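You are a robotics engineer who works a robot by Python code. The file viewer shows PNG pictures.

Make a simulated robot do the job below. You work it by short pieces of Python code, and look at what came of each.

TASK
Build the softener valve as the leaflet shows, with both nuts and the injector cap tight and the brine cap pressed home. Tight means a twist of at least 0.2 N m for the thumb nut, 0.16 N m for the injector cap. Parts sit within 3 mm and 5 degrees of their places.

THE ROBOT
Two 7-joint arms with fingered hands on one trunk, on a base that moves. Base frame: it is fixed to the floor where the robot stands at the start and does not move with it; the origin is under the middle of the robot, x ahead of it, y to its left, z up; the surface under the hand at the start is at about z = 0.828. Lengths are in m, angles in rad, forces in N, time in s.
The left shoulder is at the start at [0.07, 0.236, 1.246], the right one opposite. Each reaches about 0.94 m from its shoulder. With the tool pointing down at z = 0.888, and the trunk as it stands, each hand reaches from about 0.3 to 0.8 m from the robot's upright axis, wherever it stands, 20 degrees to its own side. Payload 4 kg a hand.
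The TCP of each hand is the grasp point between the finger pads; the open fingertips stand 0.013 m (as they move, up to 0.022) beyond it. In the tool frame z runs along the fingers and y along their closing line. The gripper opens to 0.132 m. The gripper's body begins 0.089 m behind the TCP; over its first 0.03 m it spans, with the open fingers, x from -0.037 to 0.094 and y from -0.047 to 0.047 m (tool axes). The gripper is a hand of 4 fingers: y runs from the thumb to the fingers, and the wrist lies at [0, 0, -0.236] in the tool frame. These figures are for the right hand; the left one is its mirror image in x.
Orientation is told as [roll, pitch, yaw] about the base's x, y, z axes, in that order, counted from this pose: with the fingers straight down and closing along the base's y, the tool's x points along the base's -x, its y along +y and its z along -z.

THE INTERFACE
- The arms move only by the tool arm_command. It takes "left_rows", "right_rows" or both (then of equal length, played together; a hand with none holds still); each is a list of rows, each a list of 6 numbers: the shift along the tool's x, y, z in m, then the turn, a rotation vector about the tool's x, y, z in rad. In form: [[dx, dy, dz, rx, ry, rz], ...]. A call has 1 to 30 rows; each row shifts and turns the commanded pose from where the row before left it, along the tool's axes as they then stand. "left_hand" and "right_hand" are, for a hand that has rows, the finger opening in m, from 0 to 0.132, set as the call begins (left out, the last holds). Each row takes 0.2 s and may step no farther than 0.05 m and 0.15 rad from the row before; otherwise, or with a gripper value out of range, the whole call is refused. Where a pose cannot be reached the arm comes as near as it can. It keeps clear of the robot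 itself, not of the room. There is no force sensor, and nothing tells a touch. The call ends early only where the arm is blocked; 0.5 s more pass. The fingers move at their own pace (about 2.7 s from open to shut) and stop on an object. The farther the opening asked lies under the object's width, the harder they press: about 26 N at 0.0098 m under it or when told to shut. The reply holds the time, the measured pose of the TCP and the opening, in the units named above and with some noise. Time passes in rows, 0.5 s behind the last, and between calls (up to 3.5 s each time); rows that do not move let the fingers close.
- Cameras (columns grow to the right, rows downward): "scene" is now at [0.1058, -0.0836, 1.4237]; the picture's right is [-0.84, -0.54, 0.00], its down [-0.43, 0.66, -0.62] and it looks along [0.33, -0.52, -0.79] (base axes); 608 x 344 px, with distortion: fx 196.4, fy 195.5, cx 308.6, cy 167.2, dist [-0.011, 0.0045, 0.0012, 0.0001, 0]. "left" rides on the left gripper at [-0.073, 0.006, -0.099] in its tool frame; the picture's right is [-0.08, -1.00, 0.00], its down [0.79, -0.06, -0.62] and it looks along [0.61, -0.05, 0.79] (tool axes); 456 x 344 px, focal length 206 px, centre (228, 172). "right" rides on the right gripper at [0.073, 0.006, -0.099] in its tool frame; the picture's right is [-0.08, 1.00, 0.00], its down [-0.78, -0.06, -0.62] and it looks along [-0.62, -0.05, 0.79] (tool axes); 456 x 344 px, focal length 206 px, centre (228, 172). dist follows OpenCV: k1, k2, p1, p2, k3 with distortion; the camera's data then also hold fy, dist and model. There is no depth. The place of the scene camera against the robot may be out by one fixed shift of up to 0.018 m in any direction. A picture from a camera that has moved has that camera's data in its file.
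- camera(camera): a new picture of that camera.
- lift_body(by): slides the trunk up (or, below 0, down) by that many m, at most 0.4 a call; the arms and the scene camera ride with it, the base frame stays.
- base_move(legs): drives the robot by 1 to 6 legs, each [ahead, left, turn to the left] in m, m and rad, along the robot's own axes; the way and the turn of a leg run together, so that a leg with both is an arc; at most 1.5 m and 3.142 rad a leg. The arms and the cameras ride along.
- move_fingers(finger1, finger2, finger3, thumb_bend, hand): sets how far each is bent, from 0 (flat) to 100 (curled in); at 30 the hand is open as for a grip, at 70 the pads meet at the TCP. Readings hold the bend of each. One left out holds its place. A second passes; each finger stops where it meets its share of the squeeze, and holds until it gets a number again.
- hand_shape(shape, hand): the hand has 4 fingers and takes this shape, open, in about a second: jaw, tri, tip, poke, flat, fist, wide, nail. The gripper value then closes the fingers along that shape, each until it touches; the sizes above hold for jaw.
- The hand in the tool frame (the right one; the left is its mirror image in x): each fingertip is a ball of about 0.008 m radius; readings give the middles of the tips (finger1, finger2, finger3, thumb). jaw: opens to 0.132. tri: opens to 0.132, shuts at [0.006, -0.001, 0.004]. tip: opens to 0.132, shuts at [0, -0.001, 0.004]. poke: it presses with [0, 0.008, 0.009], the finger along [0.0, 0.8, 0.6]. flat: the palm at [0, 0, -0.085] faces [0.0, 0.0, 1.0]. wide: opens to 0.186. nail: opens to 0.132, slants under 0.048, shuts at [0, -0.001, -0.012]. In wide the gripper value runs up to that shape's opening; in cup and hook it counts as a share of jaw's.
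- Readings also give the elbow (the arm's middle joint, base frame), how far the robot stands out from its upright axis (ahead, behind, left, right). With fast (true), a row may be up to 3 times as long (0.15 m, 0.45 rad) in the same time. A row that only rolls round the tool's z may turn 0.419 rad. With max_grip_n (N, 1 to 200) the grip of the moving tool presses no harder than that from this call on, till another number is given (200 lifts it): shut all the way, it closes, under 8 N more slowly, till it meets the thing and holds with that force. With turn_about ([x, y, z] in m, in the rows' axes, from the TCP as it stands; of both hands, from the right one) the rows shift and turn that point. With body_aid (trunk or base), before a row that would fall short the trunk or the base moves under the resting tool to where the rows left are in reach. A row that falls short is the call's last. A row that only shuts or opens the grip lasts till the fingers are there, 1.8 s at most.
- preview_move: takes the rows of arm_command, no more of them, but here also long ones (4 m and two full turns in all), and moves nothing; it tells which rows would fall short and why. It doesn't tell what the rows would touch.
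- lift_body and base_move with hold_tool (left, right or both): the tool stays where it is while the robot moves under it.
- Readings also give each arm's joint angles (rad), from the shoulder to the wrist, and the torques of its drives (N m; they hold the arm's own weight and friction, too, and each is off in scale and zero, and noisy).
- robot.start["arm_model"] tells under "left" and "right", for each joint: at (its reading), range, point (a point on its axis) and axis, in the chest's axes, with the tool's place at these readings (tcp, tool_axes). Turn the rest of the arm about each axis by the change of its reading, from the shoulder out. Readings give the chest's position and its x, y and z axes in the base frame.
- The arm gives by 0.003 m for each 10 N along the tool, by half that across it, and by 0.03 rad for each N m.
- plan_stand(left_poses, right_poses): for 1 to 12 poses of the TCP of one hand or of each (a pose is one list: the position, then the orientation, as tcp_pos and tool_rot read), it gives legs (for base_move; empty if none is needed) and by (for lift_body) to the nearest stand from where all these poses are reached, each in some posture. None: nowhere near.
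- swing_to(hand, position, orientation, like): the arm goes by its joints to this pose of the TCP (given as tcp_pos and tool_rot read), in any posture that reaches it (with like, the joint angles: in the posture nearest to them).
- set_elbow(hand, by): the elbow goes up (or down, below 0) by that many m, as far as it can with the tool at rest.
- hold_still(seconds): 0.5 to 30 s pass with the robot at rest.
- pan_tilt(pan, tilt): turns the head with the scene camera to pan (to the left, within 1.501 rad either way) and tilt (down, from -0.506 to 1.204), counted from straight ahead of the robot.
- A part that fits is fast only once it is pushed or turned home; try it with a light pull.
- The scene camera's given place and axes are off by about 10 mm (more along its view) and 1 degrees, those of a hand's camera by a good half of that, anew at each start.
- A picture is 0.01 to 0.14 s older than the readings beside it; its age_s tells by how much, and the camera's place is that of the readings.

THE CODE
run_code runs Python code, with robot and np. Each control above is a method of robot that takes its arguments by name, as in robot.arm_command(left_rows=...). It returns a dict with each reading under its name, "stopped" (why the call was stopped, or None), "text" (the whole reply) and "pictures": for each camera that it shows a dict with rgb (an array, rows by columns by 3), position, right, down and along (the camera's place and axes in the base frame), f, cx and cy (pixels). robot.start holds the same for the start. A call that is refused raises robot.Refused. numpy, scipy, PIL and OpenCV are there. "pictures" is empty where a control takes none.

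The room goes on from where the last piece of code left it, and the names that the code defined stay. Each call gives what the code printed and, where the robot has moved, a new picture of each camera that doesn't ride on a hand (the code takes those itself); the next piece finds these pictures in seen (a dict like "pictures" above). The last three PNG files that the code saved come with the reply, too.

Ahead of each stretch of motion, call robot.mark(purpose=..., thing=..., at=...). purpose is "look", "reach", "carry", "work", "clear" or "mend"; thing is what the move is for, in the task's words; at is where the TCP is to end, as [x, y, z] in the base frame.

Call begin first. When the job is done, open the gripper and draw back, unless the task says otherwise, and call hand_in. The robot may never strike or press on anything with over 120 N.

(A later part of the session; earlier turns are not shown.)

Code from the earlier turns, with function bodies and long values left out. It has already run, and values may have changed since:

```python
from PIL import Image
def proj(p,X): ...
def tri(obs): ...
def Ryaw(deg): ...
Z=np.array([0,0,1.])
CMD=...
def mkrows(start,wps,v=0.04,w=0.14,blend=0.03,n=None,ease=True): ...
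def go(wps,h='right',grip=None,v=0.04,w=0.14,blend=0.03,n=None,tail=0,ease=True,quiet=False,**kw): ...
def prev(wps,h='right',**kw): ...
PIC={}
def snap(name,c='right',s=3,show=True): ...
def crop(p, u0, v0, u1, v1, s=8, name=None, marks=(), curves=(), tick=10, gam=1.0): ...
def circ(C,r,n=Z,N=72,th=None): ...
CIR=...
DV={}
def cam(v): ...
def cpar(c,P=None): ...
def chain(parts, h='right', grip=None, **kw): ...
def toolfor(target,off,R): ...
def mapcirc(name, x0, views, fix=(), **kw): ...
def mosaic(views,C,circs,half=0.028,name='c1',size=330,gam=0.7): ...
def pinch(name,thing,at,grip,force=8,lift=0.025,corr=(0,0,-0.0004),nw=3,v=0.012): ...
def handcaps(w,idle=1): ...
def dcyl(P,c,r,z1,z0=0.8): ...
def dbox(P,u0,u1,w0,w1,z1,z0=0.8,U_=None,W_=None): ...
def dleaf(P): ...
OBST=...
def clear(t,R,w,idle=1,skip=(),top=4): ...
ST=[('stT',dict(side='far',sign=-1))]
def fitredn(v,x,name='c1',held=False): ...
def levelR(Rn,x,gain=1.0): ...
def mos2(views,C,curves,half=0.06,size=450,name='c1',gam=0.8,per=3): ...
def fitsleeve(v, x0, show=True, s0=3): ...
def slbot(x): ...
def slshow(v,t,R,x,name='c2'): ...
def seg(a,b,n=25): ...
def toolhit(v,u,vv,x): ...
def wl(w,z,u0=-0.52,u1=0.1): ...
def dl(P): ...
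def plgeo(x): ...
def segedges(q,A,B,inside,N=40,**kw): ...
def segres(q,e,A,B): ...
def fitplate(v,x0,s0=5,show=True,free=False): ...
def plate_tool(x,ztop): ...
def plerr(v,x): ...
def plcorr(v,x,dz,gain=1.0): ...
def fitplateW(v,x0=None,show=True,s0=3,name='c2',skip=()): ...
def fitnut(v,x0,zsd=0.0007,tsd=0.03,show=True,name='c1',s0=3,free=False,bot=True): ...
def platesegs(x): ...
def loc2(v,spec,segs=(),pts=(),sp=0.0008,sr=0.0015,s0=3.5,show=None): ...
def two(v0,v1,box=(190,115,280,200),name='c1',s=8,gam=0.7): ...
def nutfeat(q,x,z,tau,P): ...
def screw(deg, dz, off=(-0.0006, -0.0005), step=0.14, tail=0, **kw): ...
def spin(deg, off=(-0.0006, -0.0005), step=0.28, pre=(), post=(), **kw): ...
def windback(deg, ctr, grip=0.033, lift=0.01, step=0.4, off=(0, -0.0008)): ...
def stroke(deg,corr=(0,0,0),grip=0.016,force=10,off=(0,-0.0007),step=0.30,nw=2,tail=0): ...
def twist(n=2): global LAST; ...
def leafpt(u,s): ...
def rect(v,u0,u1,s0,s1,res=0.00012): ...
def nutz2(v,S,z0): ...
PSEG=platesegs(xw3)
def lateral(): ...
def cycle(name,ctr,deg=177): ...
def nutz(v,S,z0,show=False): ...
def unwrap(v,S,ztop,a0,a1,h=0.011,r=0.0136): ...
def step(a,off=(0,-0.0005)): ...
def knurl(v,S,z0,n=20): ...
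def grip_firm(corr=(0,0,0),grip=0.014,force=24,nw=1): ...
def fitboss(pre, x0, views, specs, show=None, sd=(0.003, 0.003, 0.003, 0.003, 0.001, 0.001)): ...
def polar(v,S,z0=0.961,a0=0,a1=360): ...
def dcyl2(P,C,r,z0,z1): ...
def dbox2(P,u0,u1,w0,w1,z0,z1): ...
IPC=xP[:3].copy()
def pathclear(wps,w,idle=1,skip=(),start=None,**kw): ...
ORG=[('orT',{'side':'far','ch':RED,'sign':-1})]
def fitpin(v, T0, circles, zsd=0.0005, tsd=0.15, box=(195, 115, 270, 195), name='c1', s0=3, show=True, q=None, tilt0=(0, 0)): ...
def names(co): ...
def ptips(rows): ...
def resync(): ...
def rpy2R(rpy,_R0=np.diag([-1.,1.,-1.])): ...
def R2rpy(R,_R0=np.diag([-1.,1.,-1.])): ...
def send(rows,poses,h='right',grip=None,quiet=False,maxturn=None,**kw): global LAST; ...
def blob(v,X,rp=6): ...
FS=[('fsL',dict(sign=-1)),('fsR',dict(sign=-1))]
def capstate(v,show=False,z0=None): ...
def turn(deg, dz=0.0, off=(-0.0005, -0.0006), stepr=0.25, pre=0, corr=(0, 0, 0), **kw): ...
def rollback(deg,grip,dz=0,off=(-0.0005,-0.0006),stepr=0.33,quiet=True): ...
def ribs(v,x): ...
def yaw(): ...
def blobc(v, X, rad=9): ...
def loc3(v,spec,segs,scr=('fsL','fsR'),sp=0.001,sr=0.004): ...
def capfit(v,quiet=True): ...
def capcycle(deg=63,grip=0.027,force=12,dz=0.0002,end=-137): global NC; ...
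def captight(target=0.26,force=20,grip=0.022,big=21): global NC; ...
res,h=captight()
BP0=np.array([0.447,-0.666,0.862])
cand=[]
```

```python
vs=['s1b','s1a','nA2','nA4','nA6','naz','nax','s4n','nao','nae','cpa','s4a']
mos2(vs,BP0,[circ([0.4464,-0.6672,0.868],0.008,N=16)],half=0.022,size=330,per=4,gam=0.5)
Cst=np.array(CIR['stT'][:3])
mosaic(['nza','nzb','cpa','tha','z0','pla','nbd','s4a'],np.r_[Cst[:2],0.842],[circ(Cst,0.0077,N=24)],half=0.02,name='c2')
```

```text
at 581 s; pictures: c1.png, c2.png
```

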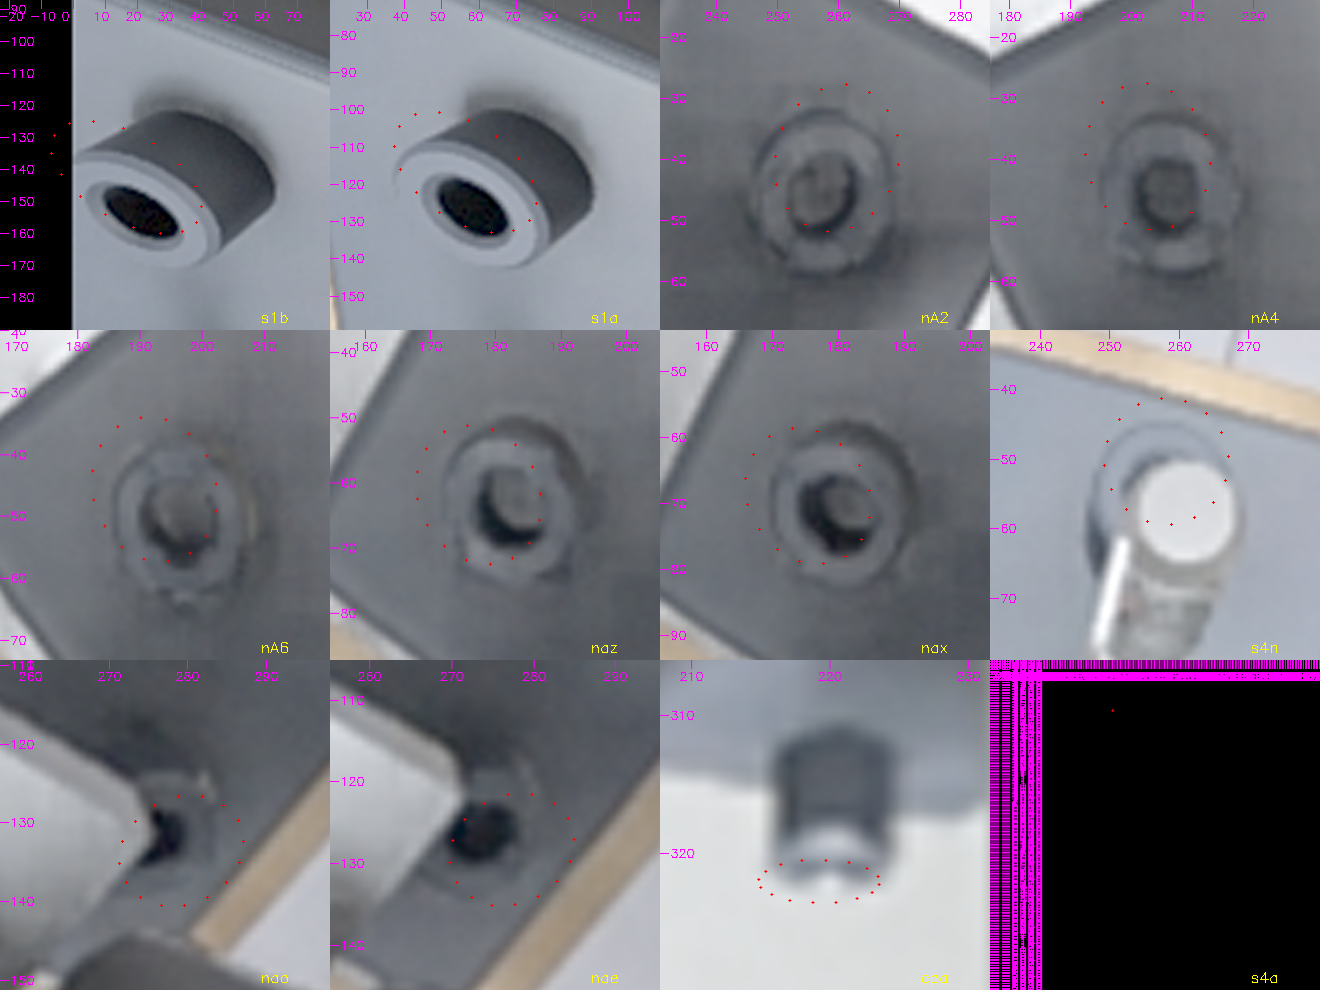

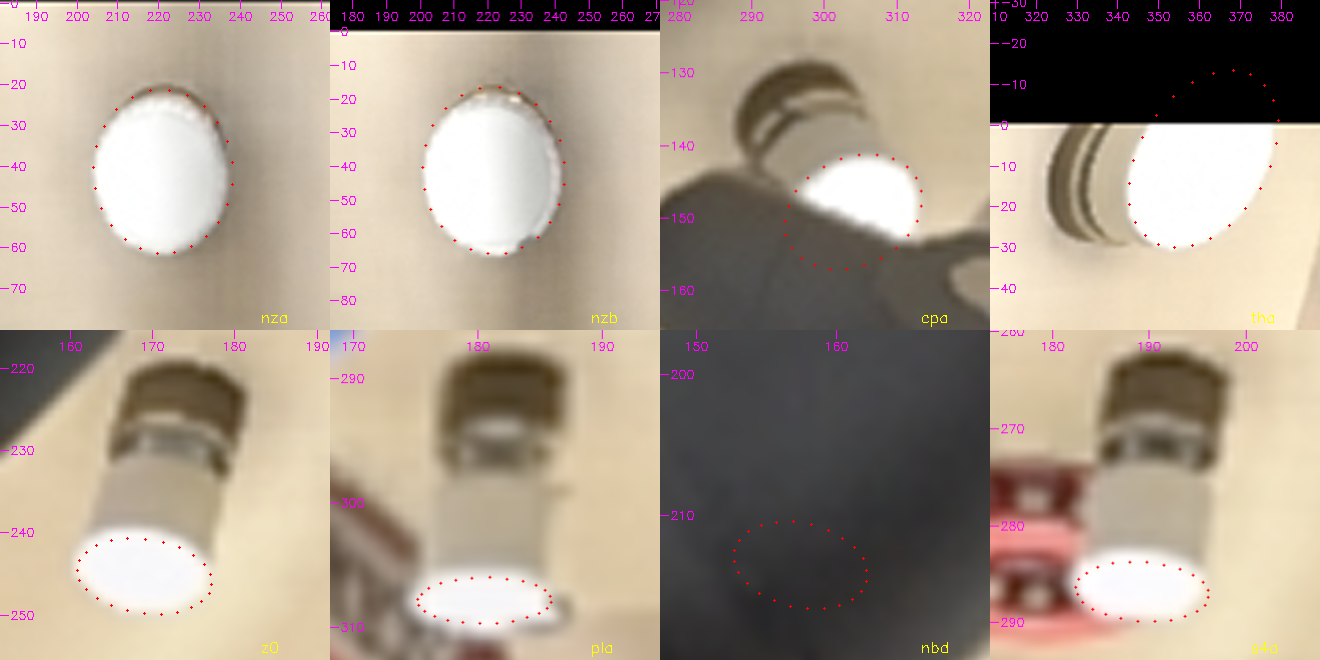

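```python
X,e=tri([(cam('s1a'),58.7,126.2),(cam('s1b'),21.5,153),(cam('nA2'),257.3,46.3),(cam('nA4'),206,46.2),(cam('naz'),182,64),(cam('nax'),179.5,71.5)]);print(X,e)
xi=mapcirc('bpI',np.r_[X,0.0042],['s1a','s1b','nA2','nA4','nA6','naz','nax','nae'],sign=1)
xo=mapcirc('bpT',np.r_[xi[:3],0.0082],[('s1a',dict(side='near',sign=-1)),('s1b',dict(side='near',sign=-1))],fix=(0,1))
xbb=mapcirc('bpB',np.r_[xi[:2],0.8562,0.0082],[('s1a',dict(side='near',sign=1)),('s1b',dict(side='near',sign=1))],fix=(0,1))
mosaic(['s1b','s1a','nA2','nA4','naz','nax','nae','cpa'],xi[:3],['bpI','bpT','bpB'],half=0.018,gam=0.5)
xs=mapcirc('stT',CIR['stT'],['nza','nzb','tha','z0','s4a','pla'],side='far',sign=-1)
Cst=xs[:3].copy()
mosaic(['nza','nzb','cpa','tha','z0','pla','s4n','s4a'],np.r_[Cst[:2],0.842],[circ(Cst,0.0075,N=24),circ(Cst-Z*0.012,0.0075,N=24),circ(np.r_[Cst[:2],0.8355],0.0068,N=24)],half=0.02,name='c2')
for yw in(-60,-40,-20,0,20,45,70,90): print(yw,clear(np.r_[Cst[:2],0.852],Ryaw(yw),0.026,1,skip=('stem',),top=2),clear(np.r_[Cst[:2],0.852],Ryaw(yw),0.012,25,skip=('stem',),top=1))
for yw in(50,60,70,80,90): print(yw,clear(np.r_[xi[:2],0.8785],Ryaw(yw),0.026,1,top=3),clear(np.r_[xi[:2],0.8785],Ryaw(yw),0.012,25,top=2))
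```

```text
[ 0.4472 -0.6629  0.8681] [array([-0.3, -0.3]), array([-0.9, -0.5]), array([0.6, 0. ]), array([-0.1, -0.8]), array([0.2, 0.9]), array([0.7, 0.1])]
bpI [ 0.4476 -0.6623  0.8677  0.0044] [('s1a', 72, 0.37), ('s1b', 61, 0.4), ('nA2', 55, 0.4), ('nA4', 71, 0.38), ('nA6', 46, 0.73), ('naz', 53, 0.78), ('nax', 56, 0.57), ('nae', 69, 0.26)]
bpT [ 0.4476 -0.6623  0.8669  0.0082] [('s1a', 27, 0.36), ('s1b', 30, 0.36)]
bpB [ 0.4476 -0.6623  0.8558  0.0089] [('s1a', 34, 0.1), ('s1b', 33, 0.39)]
stT [ 0.4777 -0.3045  0.8533  0.0074] [('nza', 33, 0.12), ('nzb', 31, 0.18), ('tha', 22, 0.15), ('z0', 34, 0.25), ('s4a', 32, 0.39), ('pla', 34, 0.57)]
-60 [(7.1, 'tray', 'f1'), (70.4, 'orange', 'th')] [(-7.8, 'tray', 'f3')]
-40 [(7.1, 'tray', 'f3'), (76.0, 'orange', 'th')] [(-7.8, 'tray', 'f3')]
-20 [(14.2, 'tray', 'f3'), (86.1, 'orange', 'th')] [(8.5, 'tray', 'f3')]
0 [(24.7, 'tray', 'th'), (62.7, 'brown', 'f1')] [(25.1, 'tray', 'th')]
20 [(16.3, 'tray', 'th'), (34.7, 'brown', 'f1')] [(18.9, 'tray', 'th')]
45 [(8.4, 'tray', 'th'), (32.5, 'brown', 'f1')] [(13.3, 'tray', 'th')]
70 [(6.3, 'tray', 'th'), (32.2, 'brown', 'f3')] [(11.6, 'tray', 'th')]
90 [(7.5, 'tray', 'th'), (14.5, 'orange', 'f1')] [(12.6, 'tray', 'th')]
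50 [(1.9, 'plate', 'f3'), (8.3, 'nutA', 'palm'), (8.5, 'body', 'f2')] [(1.7, 'plate', 'f3'), (8.3, 'nutA', 'palm')]
60 [(7.6, 'plate', 'f3'), (8.5, 'body', 'f2'), (9.4, 'nutA', 'palm')] [(7.3, 'plate', 'f3'), (8.5, 'body', 'f2')]
70 [(8.5, 'body', 'f2'), (10.5, 'nutA', 'palm'), (14.2, 'plate', 'f3')] [(8.5, 'body', 'f2'), (10.5, 'nutA', 'palm')]
80 [(8.5, 'body', 'f2'), (9.5, 'nutA', 'palm'), (14.1, 'stud1', 'palm')] [(8.5, 'body', 'f2'), (9.5, 'nutA', 'palm')]
90 [(8.5, 'body', 'f2'), (8.5, 'nutA', 'palm'), (12.7, 'stud1', 'palm')] [(8.5, 'body', 'f2'), (8.5, 'nutA', 'palm')]
at 581 s; pictures: c1.png, c2.png
```

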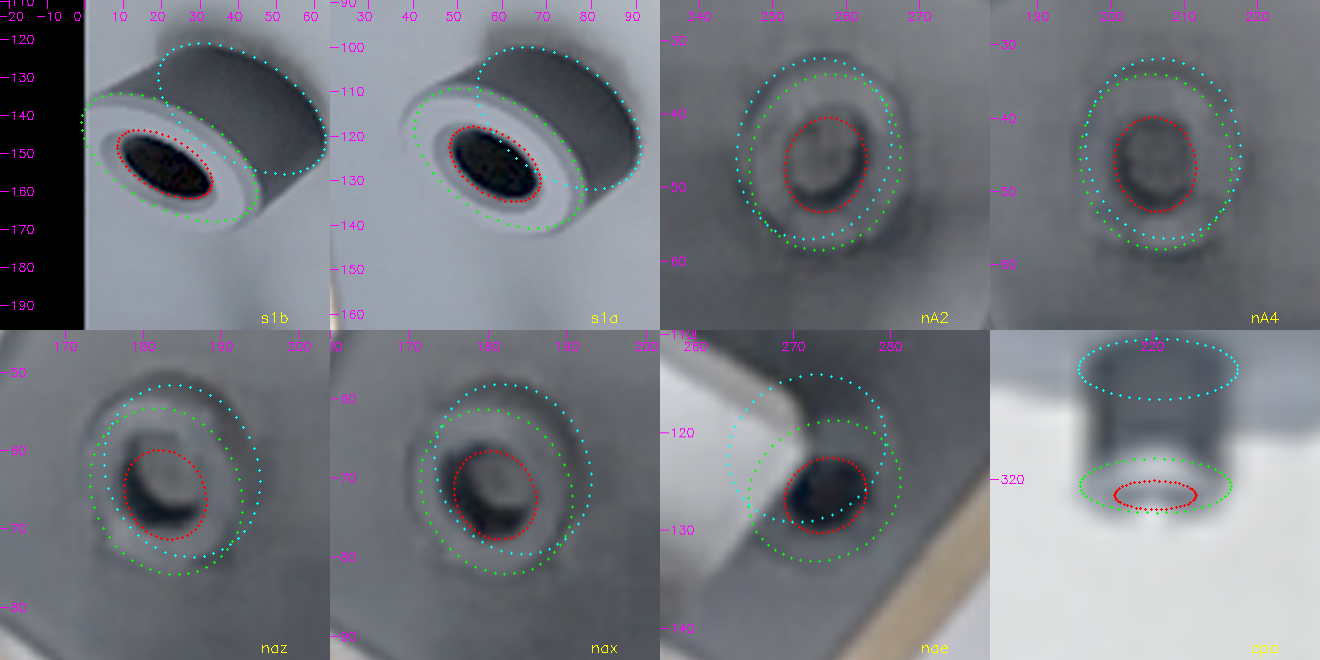

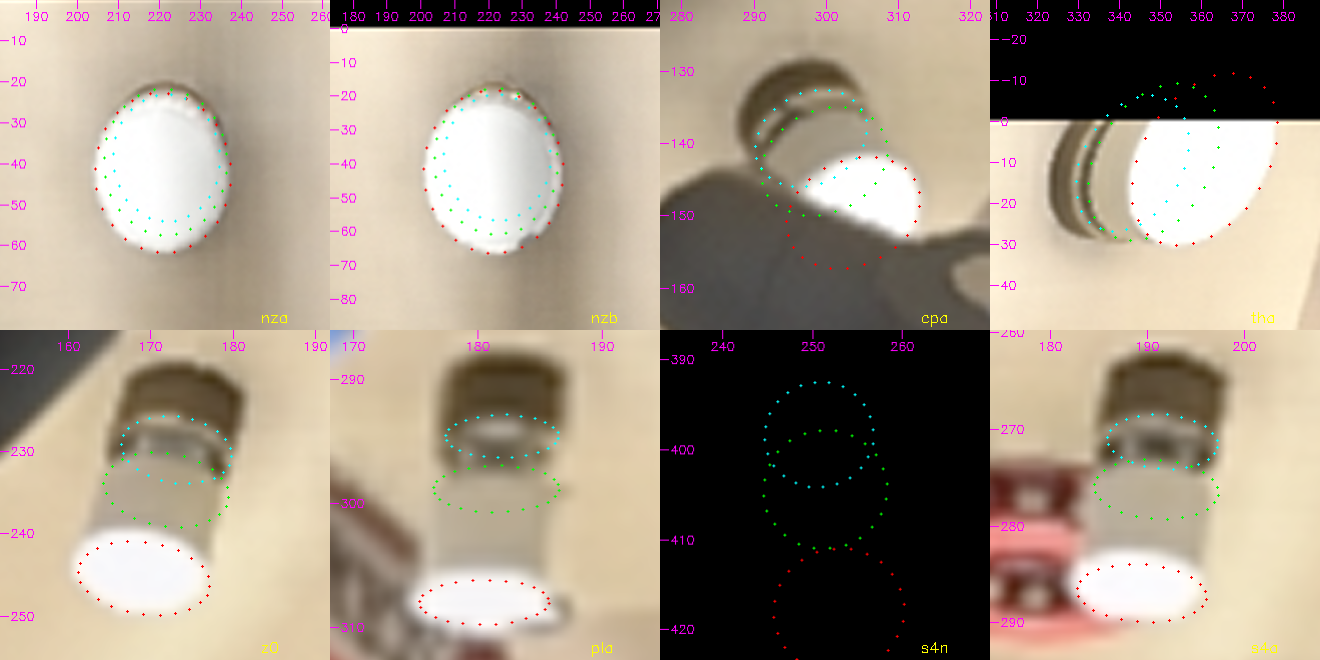

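```python
BP=np.array([0.4475,-0.6624,0.868]);Cst=np.array([0.4777,-0.3045,0.8538])
OBST['boss']=lambda P:dcyl(P,BP,0.009,0.868)
c=CMD['right'][0].copy();R=CMD['right'][1];Rs=Ryaw(8)
hov=np.r_[Cst[:2]-(Rs@np.array([0,-0.0006,0]))[:2]+[-0.001,-0.0008],0.875]
wps=[(np.r_[c[:2],0.94],Ryaw(-120)),(np.r_[c[:2]*0.5+hov[:2]*0.5,0.94],Ryaw(-65)),(np.r_[hov[:2],0.905],Ryaw(-4)),(hov,Rs)]
print(yaw(),pathclear(wps,0.044,1,skip=('inj',),blend=0.02));print(pathclear(wps[1:],0.044,1,start=list(wps[0]),blend=0.02))
rows,poses=mkrows(CMD['right'],wps,v=0.03,w=0.145,blend=0.02);print(len(rows))
print(robot.preview_move(right_rows=rows)['text'])
```

```text
-130.0 [('stem', (20.9, 'f2', [0.477, -0.305, 0.875])), ('plate', (22.8, 'f3', [0.513, -0.481, 0.911])), ('nutB', (27.5, 'f3', [0.513, -0.481, 0.911])), ('tray', (30.0, 'th', [0.477, -0.305, 0.875]))]
[('inj', (19.4, 'f2', [0.511, -0.469, 0.94])), ('stem', (20.9, 'f2', [0.477, -0.305, 0.875])), ('tray', (30.0, 'th', [0.477, -0.305, 0.875])), ('plate', (31.3, 'f2', [0.513, -0.478, 0.94]))]
18
every row is in reach
right fingertips at the last pose, as now bent (base frame): [[0.443, -0.23, 0.87], [0.474, -0.283, 0.869], [0.489, -0.224, 0.87], [0.48, -0.329, 0.871]]
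at 581 s; pictures: scene
```

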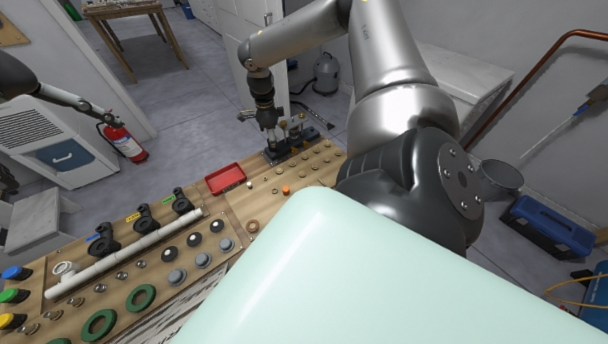

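```python
robot.mark(purpose='reach',thing='brine stem',at=[float(hov[0]),float(hov[1]),0.852])
chain([('wait',2),(wps,dict(v=0.03,w=0.145,blend=0.02))],grip=0.043,max_grip_n=6,maxturn=145)
snap('bsa',show=True)
spec=ST+ORG
t,R=loc2('bsa',spec+[(k,{'side':'near','sign':-1}) for k in('e3','pg2o')],s0=3,show=(60,0,360,260));print('stem in tool',np.round(R.T@(Cst-t)*1e3,1))
```

```text
t 586.3 stop None tcp [ 0.4761 -0.3041  0.8742] rpy [0.1 0.  8. ] err mm [-0.5  0.6 -0.8] rot err [ 0.06  0.01 -0.04] w 0.0444
   q [-0.967, 2.447, 0.48, 1.988, -0.794, 0.169, 0.967] tau [16.64, 3.57, 6.96, -1.87, -0.09, 0.02, -0.07] elbow [0.3114, -0.4455, 1.3791] bend [1.0, 57.0, 0.0, 56.0]
bsa DV [ 0.   1.  -0.1  0.4  0.   0.2] tool [ 0.4771 -0.3032  0.8735] [0.05 0.1  8.01] vs cmd mm [ 0.5  1.5 -1.5] [('stT', 33, 0.21)] []
stem in tool [-0.4 -1.4 19.7]
at 586 s; pictures: scene, bsa.png, c1.png
```

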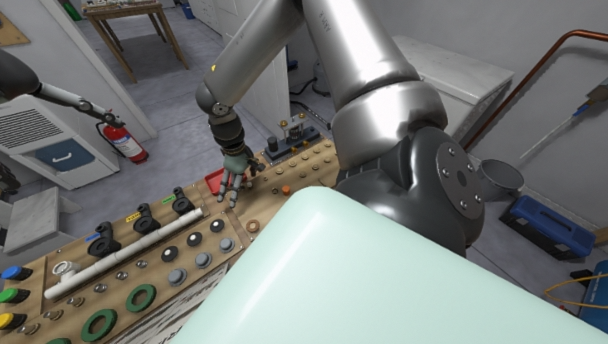

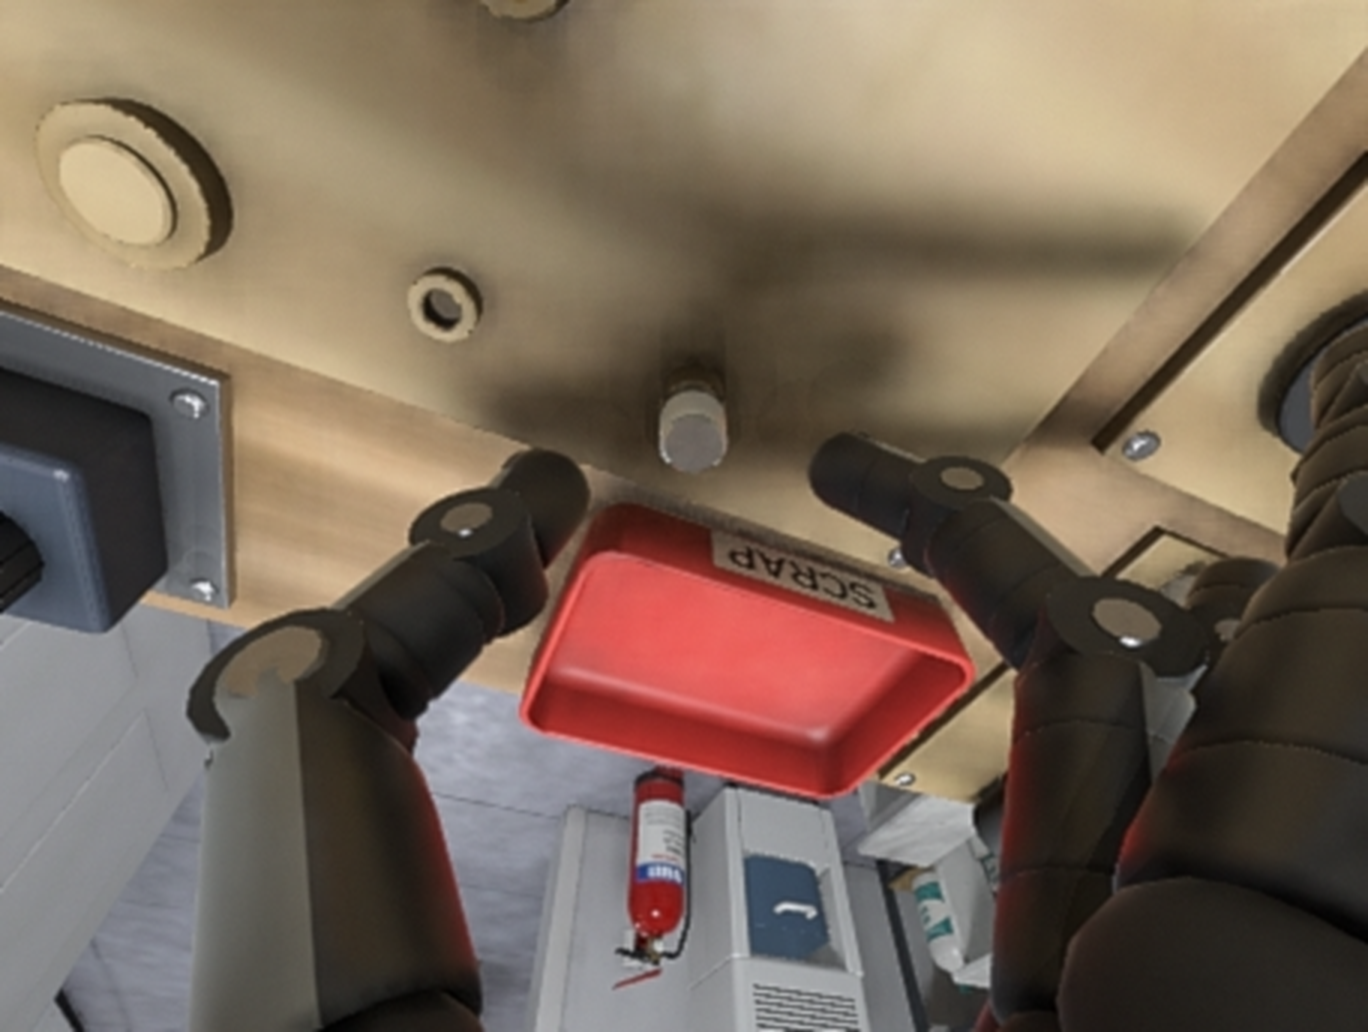

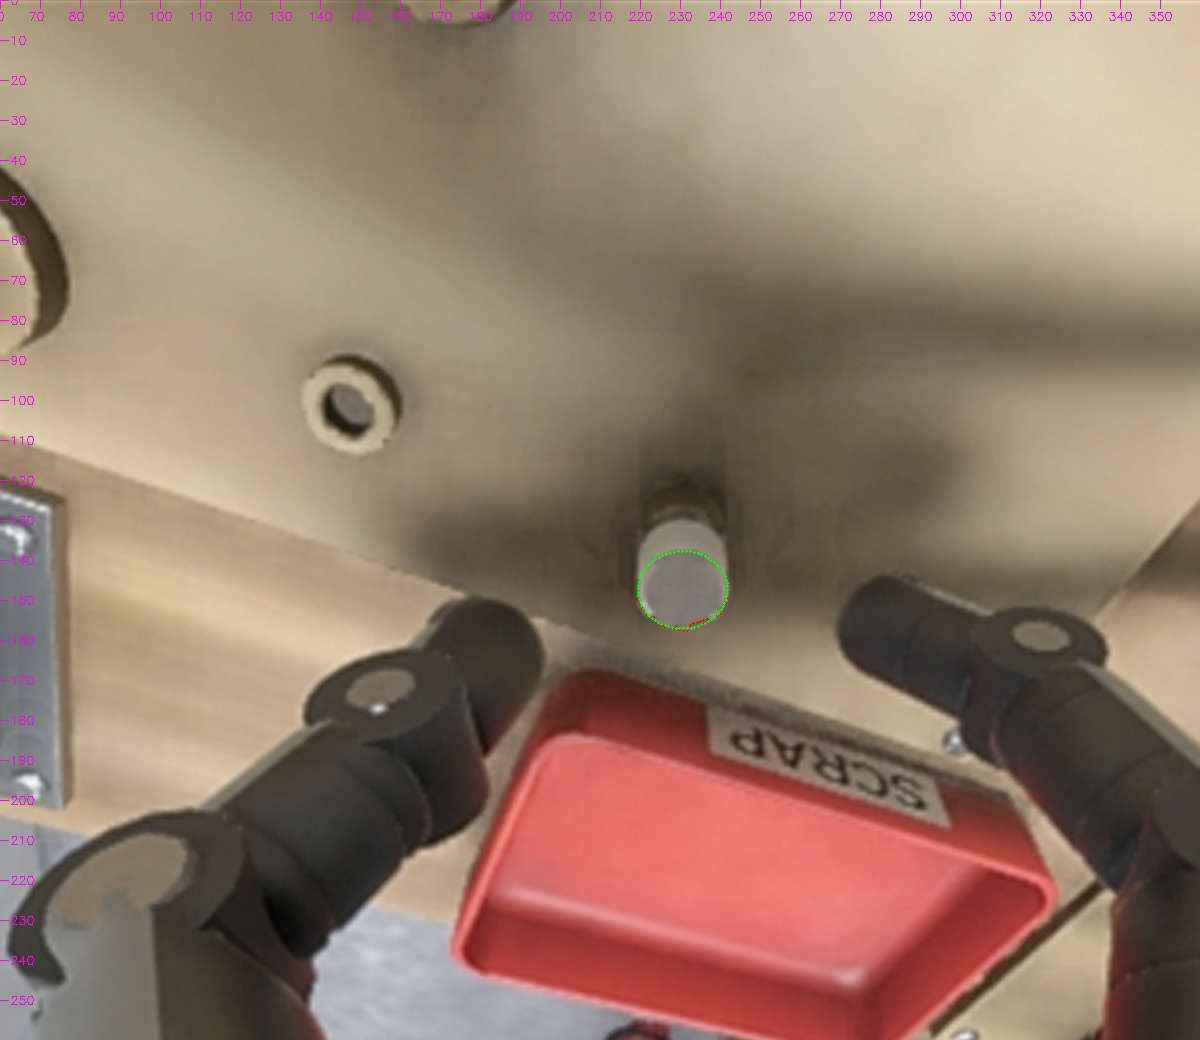

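```python
pa,Ra=CMD['right'];c=pa+Ra@np.array([-0.0004,-0.0008,0]);c[2]=0.8532
go([(c,Ra)],v=0.011,grip=0.023)
snap('bsb',show=False)
CIR['nzS']=(0.4578,-0.3618,0.8335,0.0068)
xk=mapcirc('nzS',CIR['nzS'],['cpa','cpb','cq2b','cq1b','cpg'],side='near',sign=-1)
SOC=[('nzS',dict(side='near',sign=-1))]
t,R=loc2('bsa',ST+SOC+FS+[('e5',{'side':'near','sign':-1})],s0=3);print('stem in tool',np.round(R.T@(Cst-t)*1e3,1))
t,R=loc2('bsb',ST+SOC+FS+[('e5',{'side':'near','sign':-1})],s0=3,show=(0,0,330,260));print('stem in tool',np.round(R.T@(Cst-t)*1e3,1))
STC=[(0.0006,0.0073,dict(ang=(20,160),sign=-1)),(0.0118,0.0073,dict(ang=(200,340),sign=-1))]
Ts,as_=fitpin('bsb',R.T@(Cst-t),STC,s0=2,tsd=0.05,zsd=0.0001,name='c2')
```

```text
t 587.4 stop None tcp [ 0.4783 -0.3046  0.8536] rpy [-0.1  0.   7.8] err mm [1.2 0.8 0.4] rot err [-0.06 -0.01 -0.15] w 0.0267
   q [-1.026, 2.461, 0.478, 1.962, -0.763, 0.14, 0.965] tau [17.12, 3.15, 6.41, -1.6, 0.01, 0.02, -0.06] elbow [0.3232, -0.4439, 1.368] bend [1.0, 64.0, 4.0, 62.0]
nzS [ 0.458  -0.3626  0.8327  0.0069] [('cpa', 34, 0.2), ('cpb', 34, 0.15), ('cq2b', 34, 0.3), ('cq1b', 34, 0.1), ('cpg', 34, 0.1)]
bsa DV [-0.7  0.6  1.2 -0.7 -1.3  0.6] tool [ 0.4765 -0.3037  0.8749] [-0.02  0.03  8.03] vs cmd mm [-0.6  1.8 21.7] [('stT', 33, 0.59), ('nzS', 33, 0.31), ('fsL', 72, 0.77), ('fsR', 53, 0.42), ('e5', 26, 0.24)] []
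stem in tool [-1.  -1.  21.1]
bsb DV [1.2 0.9 1.1 1.2 0.2 0.1] tool [ 0.4774 -0.3028  0.8531] [0.11 0.16 7.85] vs cmd mm [ 0.3  2.6 -0.1] [('stT', 32, 0.48), ('nzS', 34, 0.27), ('fsL', 59, 0.38), ('fsR', 34, 0.34), ('e5', 25, 0.39)] []
stem in tool [-0.1 -1.7 -0.7]
bsb top [-1.03 -2.4  -0.75] tilt [8.  0.5] bottom [ 0.62 -2.29 10.94] [(31, 0.3, 0.3), (29, 0.1, 0.1)]
at 587 s; pictures: scene, c1.png, c2.png
```

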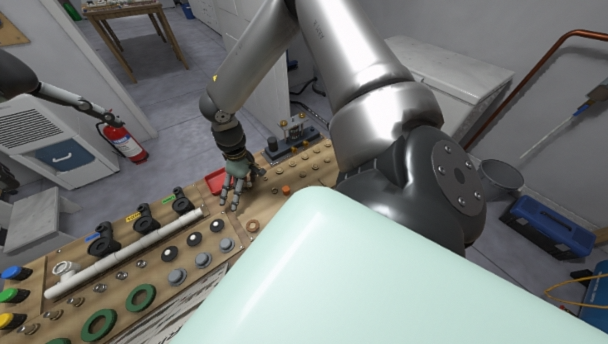

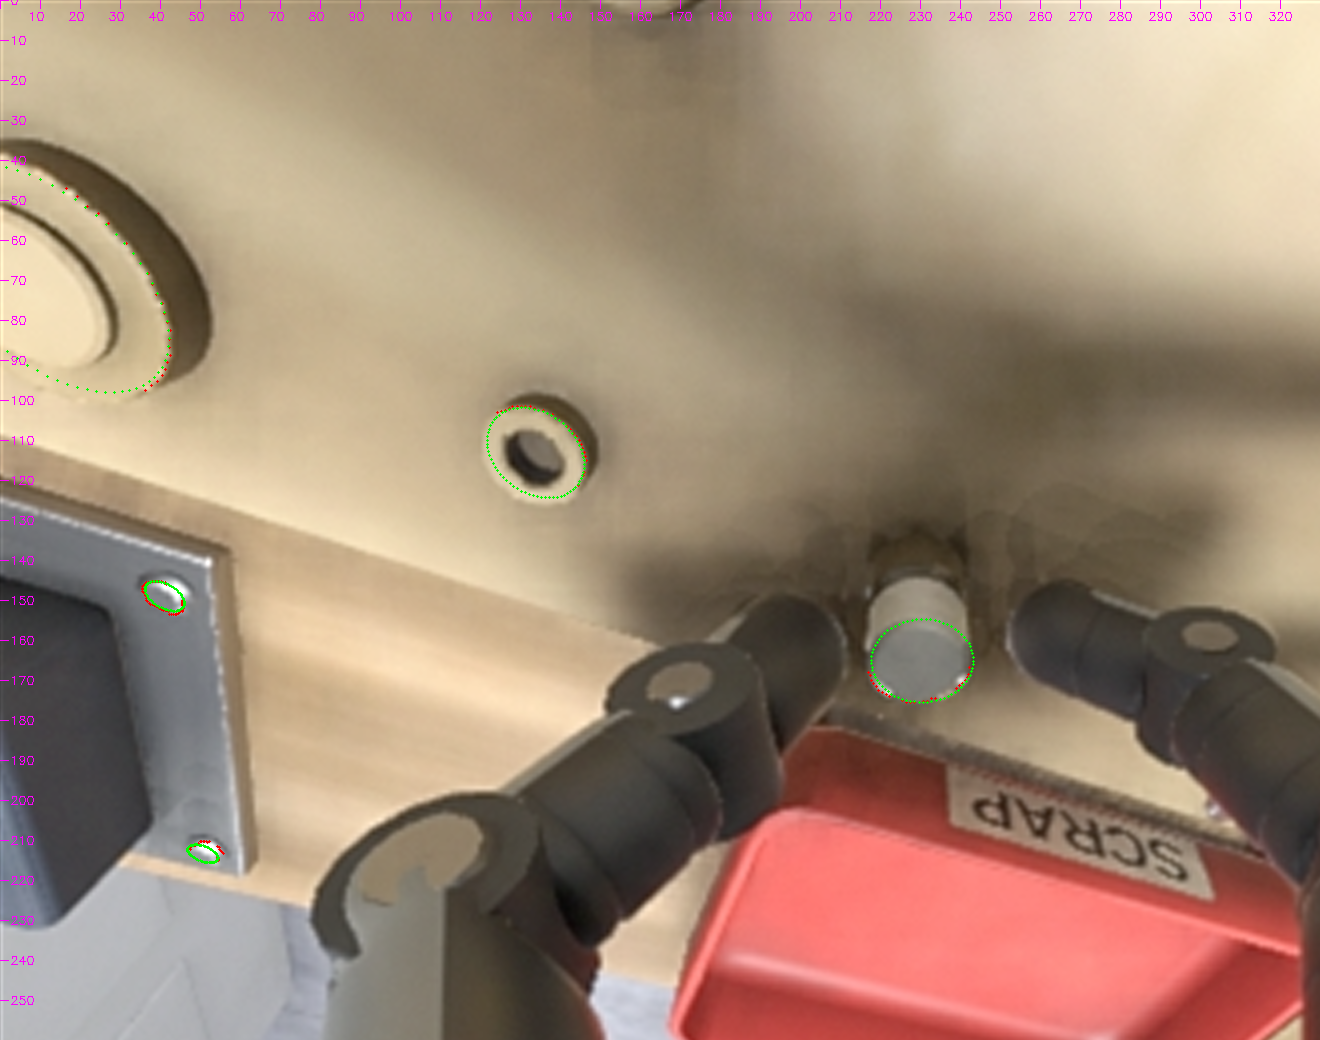

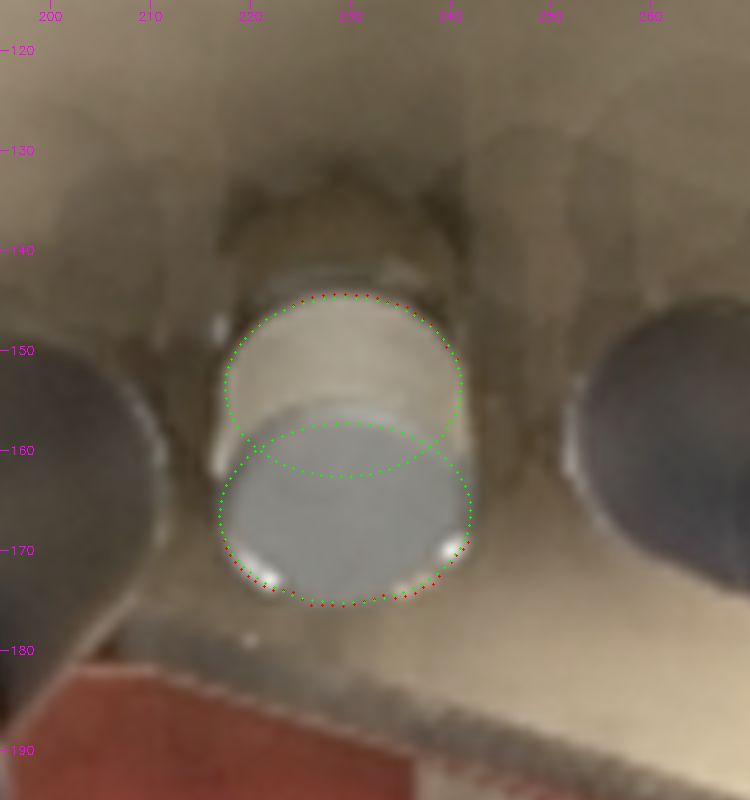

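```python
Ra=CMD['right'][1]
pinch('bs','brine stem',[0.4475,-0.6624,0.88],0.004,force=6,lift=0.03,corr=Ra@np.array([-0.0003,-0.0017,0.0006]),nw=3,v=0.012)
STC=[(0.0007,0.0077,dict(ang=(20,160),sign=-1)),(0.0128,0.0077,dict(ang=(200,340),sign=-1))]
fitpin('bsb',[-0.0004,-0.0023,-0.0007],STC,s0=2,tsd=0.2,zsd=0.0001,show=False)
Ts,as_=fitpin('bsc',[-0.0002,-0.0006,-0.0015],STC,s0=3,tsd=0.2,zsd=0.0001,name='c2')
two('bsb','bsc',box=(195,115,270,195))
```

```text
t 589.5 stop None tcp [ 0.4794 -0.3052  0.8812] rpy [0.1 0.  7.8] err mm [ 1.7  1.9 -1.4] rot err [ 0.06  0.01 -0.15] w 0.0128
   q [-0.948, 2.445, 0.478, 1.986, -0.801, 0.185, 0.965] tau [16.27, 4.61, 6.4, -2.43, -0.06, 0.09, -0.14] elbow [0.3093, -0.4459, 1.384] bend [20.0, 68.0, 20.0, 65.0]
[[0.0226, 0.0837, 0.0012], [-0.0003, 0.0119, 0.0045], [-0.024, 0.0839, 0.0008], [0.0003, -0.015, 0.0032]]
bsb top [ 0.89 -2.24 -0.7 ] tilt [-10.   -0.8] bottom [-1.35 -2.42 11.9 ] [(29, 0.01, 0.29), (28, 0.01, 0.1)]
bsc top [ 1.03 -2.   -1.5 ] tilt [-11.8   3.5] bottom [-1.62 -1.22 11.  ] [(23, -0.05, 0.34), (25, 0.0, 0.11)]
at 589 s; pictures: scene, c2.png, c1.png
```

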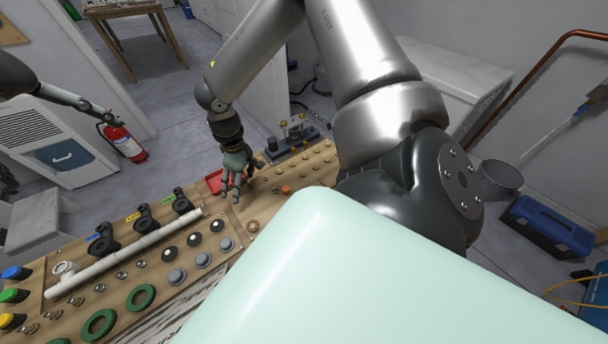

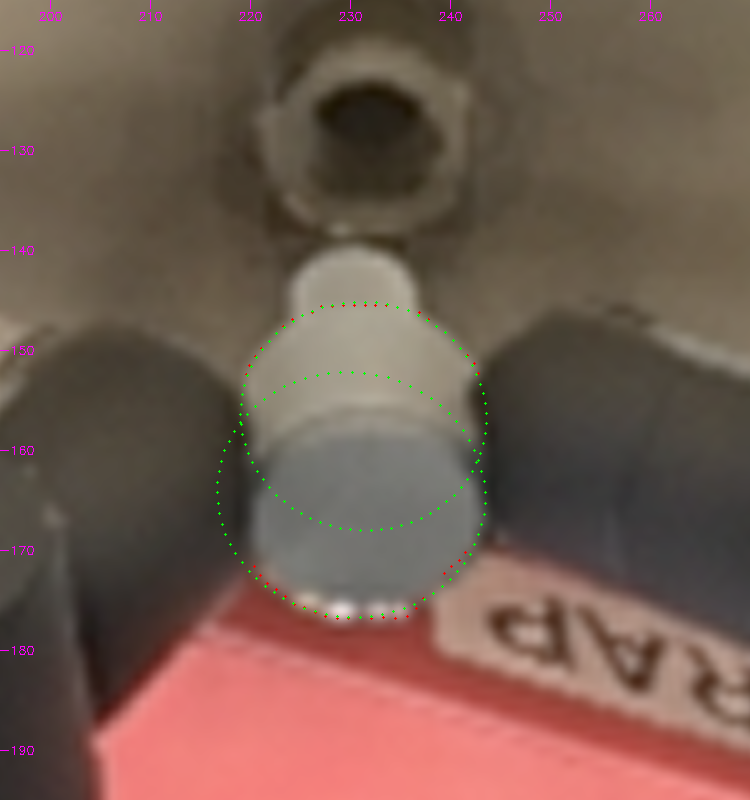

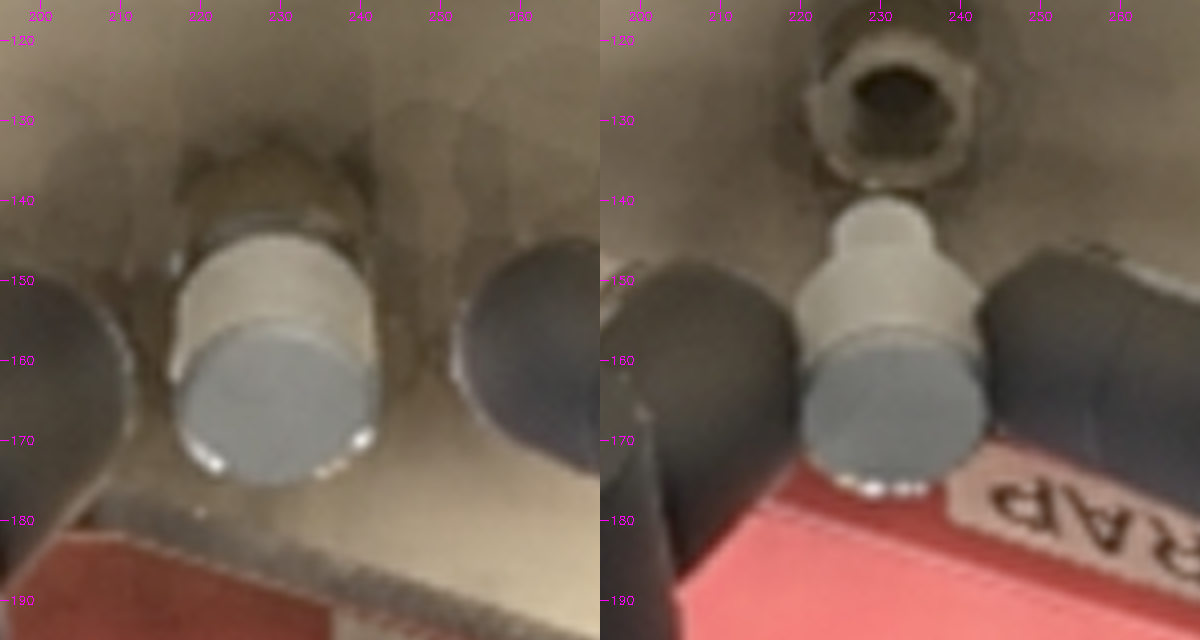

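```python
STC=[(0.0003,0.0069,dict(ang=(200,340),sign=1)),(0.0120,0.0073,dict(ang=[(200,235),(305,340)],sign=-1)),(0.0252,0.0038,dict(ang=(200,340),sign=-1))]
fitpin('bsb',[-0.0004,-0.0023,-0.0007],STC[:2],s0=1.5,tsd=0.2,zsd=0.0001,show=False)
Ts,as_=fitpin('bsc',[-0.0002,-0.0012,-0.0015],STC,s0=2,tsd=0.2,zsd=0.0001,name='c2')
Bs=Ts+as_*0.0258
Rp=Ryaw(74)
tgt=toolfor(BP+Z*0.006,Bs,Rp)-np.array([0.0006,0.0006,-0.0012])
c=CMD['right'][0].copy();R=CMD['right'][1]
wps=[(np.r_[c[:2]*0.7+tgt[:2]*0.3,1.005],Ryaw(30)),(np.r_[tgt[:2],1.012],Rp),(tgt,Rp)]
print(tgt,pathclear(wps,0.012,25,skip=('stem',),blend=0.03))
rows,poses=mkrows(CMD['right'],wps,v=0.006,blend=0.03)
print(min((min(float(f((p_+R_@Bs)[None])[0]) for k,f in OBST.items() if k not in('stem','boss','body')),np.round(p_,3).tolist()) for p_,R_ in poses))
prev(wps)
```

```text
bsb top [-0.2  -3.17 -0.7 ] tilt [2.1 5.2] bottom [ 0.24 -2.08 11.24] [(25, 0.09, 0.39), (13, 0.0, 0.1)]
bsc top [ 0.44 -1.04 -1.5 ] tilt [-1.6 -1.2] bottom [-0.26 -1.57 23.69] [(23, 0.09, 0.11), (13, -0.38, 0.38), (29, 0.09, 0.1)]
[ 0.4453 -0.6628  0.8995] [('boss', (18.8, 'th', [0.445, -0.663, 0.899])), ('plate', (23.7, 'th', [0.445, -0.663, 0.919])), ('nutA', (29.2, 'palm', [0.445, -0.663, 0.899])), ('rod', (32.1, 'th', [0.454, -0.562, 1.009]))]
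(0.02324837435355898, [0.45, -0.613, 1.011])
6 every row is in reach
right fingertips at the last pose, as now bent (base frame): [[0.359, -0.662, 0.897], [0.434, -0.659, 0.893], [0.371, -0.617, 0.897], [0.461, -0.667, 0.895]]
at 589 s; pictures: scene, c2.png
```

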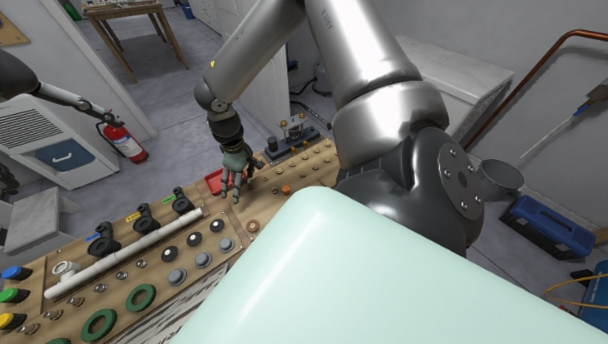

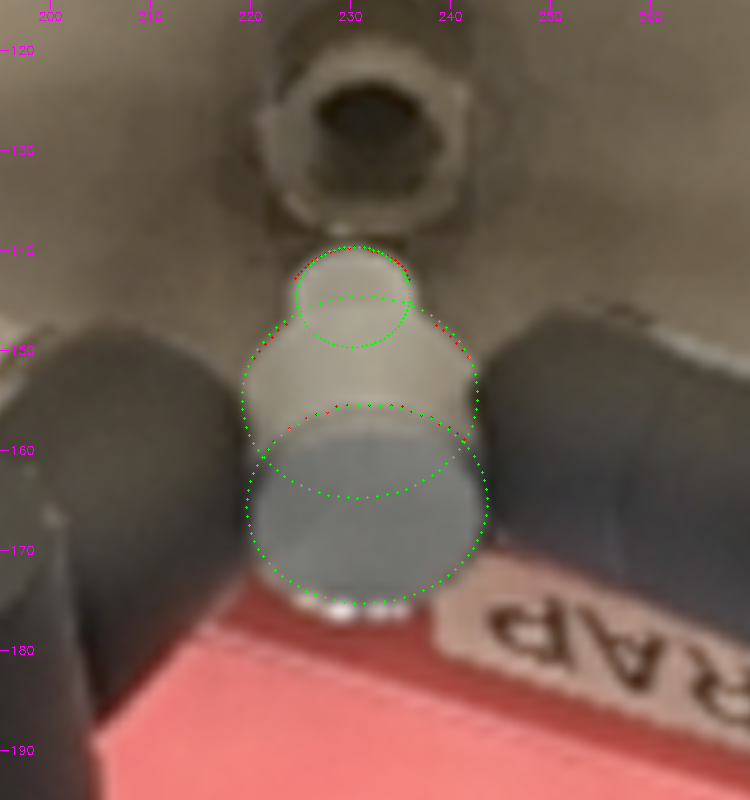

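```python
go(wps,v=0.036,blend=0.03,maxturn=70)
snap('bsd',show=True)
BOS=[('bpI',dict(sign=1,ang=(180,360))),('bpB',dict(side='near',sign=1))]
t,R=loc2('bsd',BOS+[(k,{'side':'near','sign':-1}) for k in('e2','pg2o')],PSEG[3:4],s0=3)
print('port in tool',np.round(R.T@(BP-t)*1e3,1))
Ts2,as2=fitpin('bsd',Ts,STC,s0=2,tsd=0.2,zsd=0.0001,show=False)
q=cam('bsd')
Image.fromarray(np.hstack([crop(PIC['bsd'],205,105,260,185,11,gam=0.6),crop(PIC['bsd'],205,105,260,185,11,gam=0.6,curves=[proj(q,circ(*cpar(k),N=30)) for k in('bpI','bpT','bpB')])])).save('c1.png')
```

```text
t 593.2 stop None tcp [ 0.4463 -0.6623  0.8984] rpy [ 0.  -0.2 74. ] err mm [ 1.   0.5 -1.1] rot err [ 0.22 -0.06  0.03] w 0.0127
   q [-0.721, 2.173, -0.162, 1.382, -0.649, 0.593, -0.991] tau [13.44, 13.42, 4.4, -4.96, -0.01, -0.03, -0.17] elbow [0.2249, -0.5221, 1.3703] bend [26.0, 68.0, 26.0, 65.0]
bsd DV [-0.   1.1  0.4 -2.8 -3.7  1.3] tool [ 0.4458 -0.661   0.8988] [-0.17 -0.1  74.17] vs cmd mm [ 0.5  1.9 -0.7] [('bpI', 35, 0.19), ('bpB', 20, 0.45), ('e2', 34, 0.69), ('pg2o', 11, 0.71)] [(40, 0.35)]
port in tool [ 1.  -1.9 30.8]
bsd top [ 0.34 -1.14 -1.5 ] tilt [-1.6 -1.9] bottom [-0.34 -1.97 23.68] [(14, 0.09, 0.11), (13, -0.3, 0.3), (29, 0.1, 0.1)]
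at 593 s; pictures: scene, bsd.png, c1.png
```

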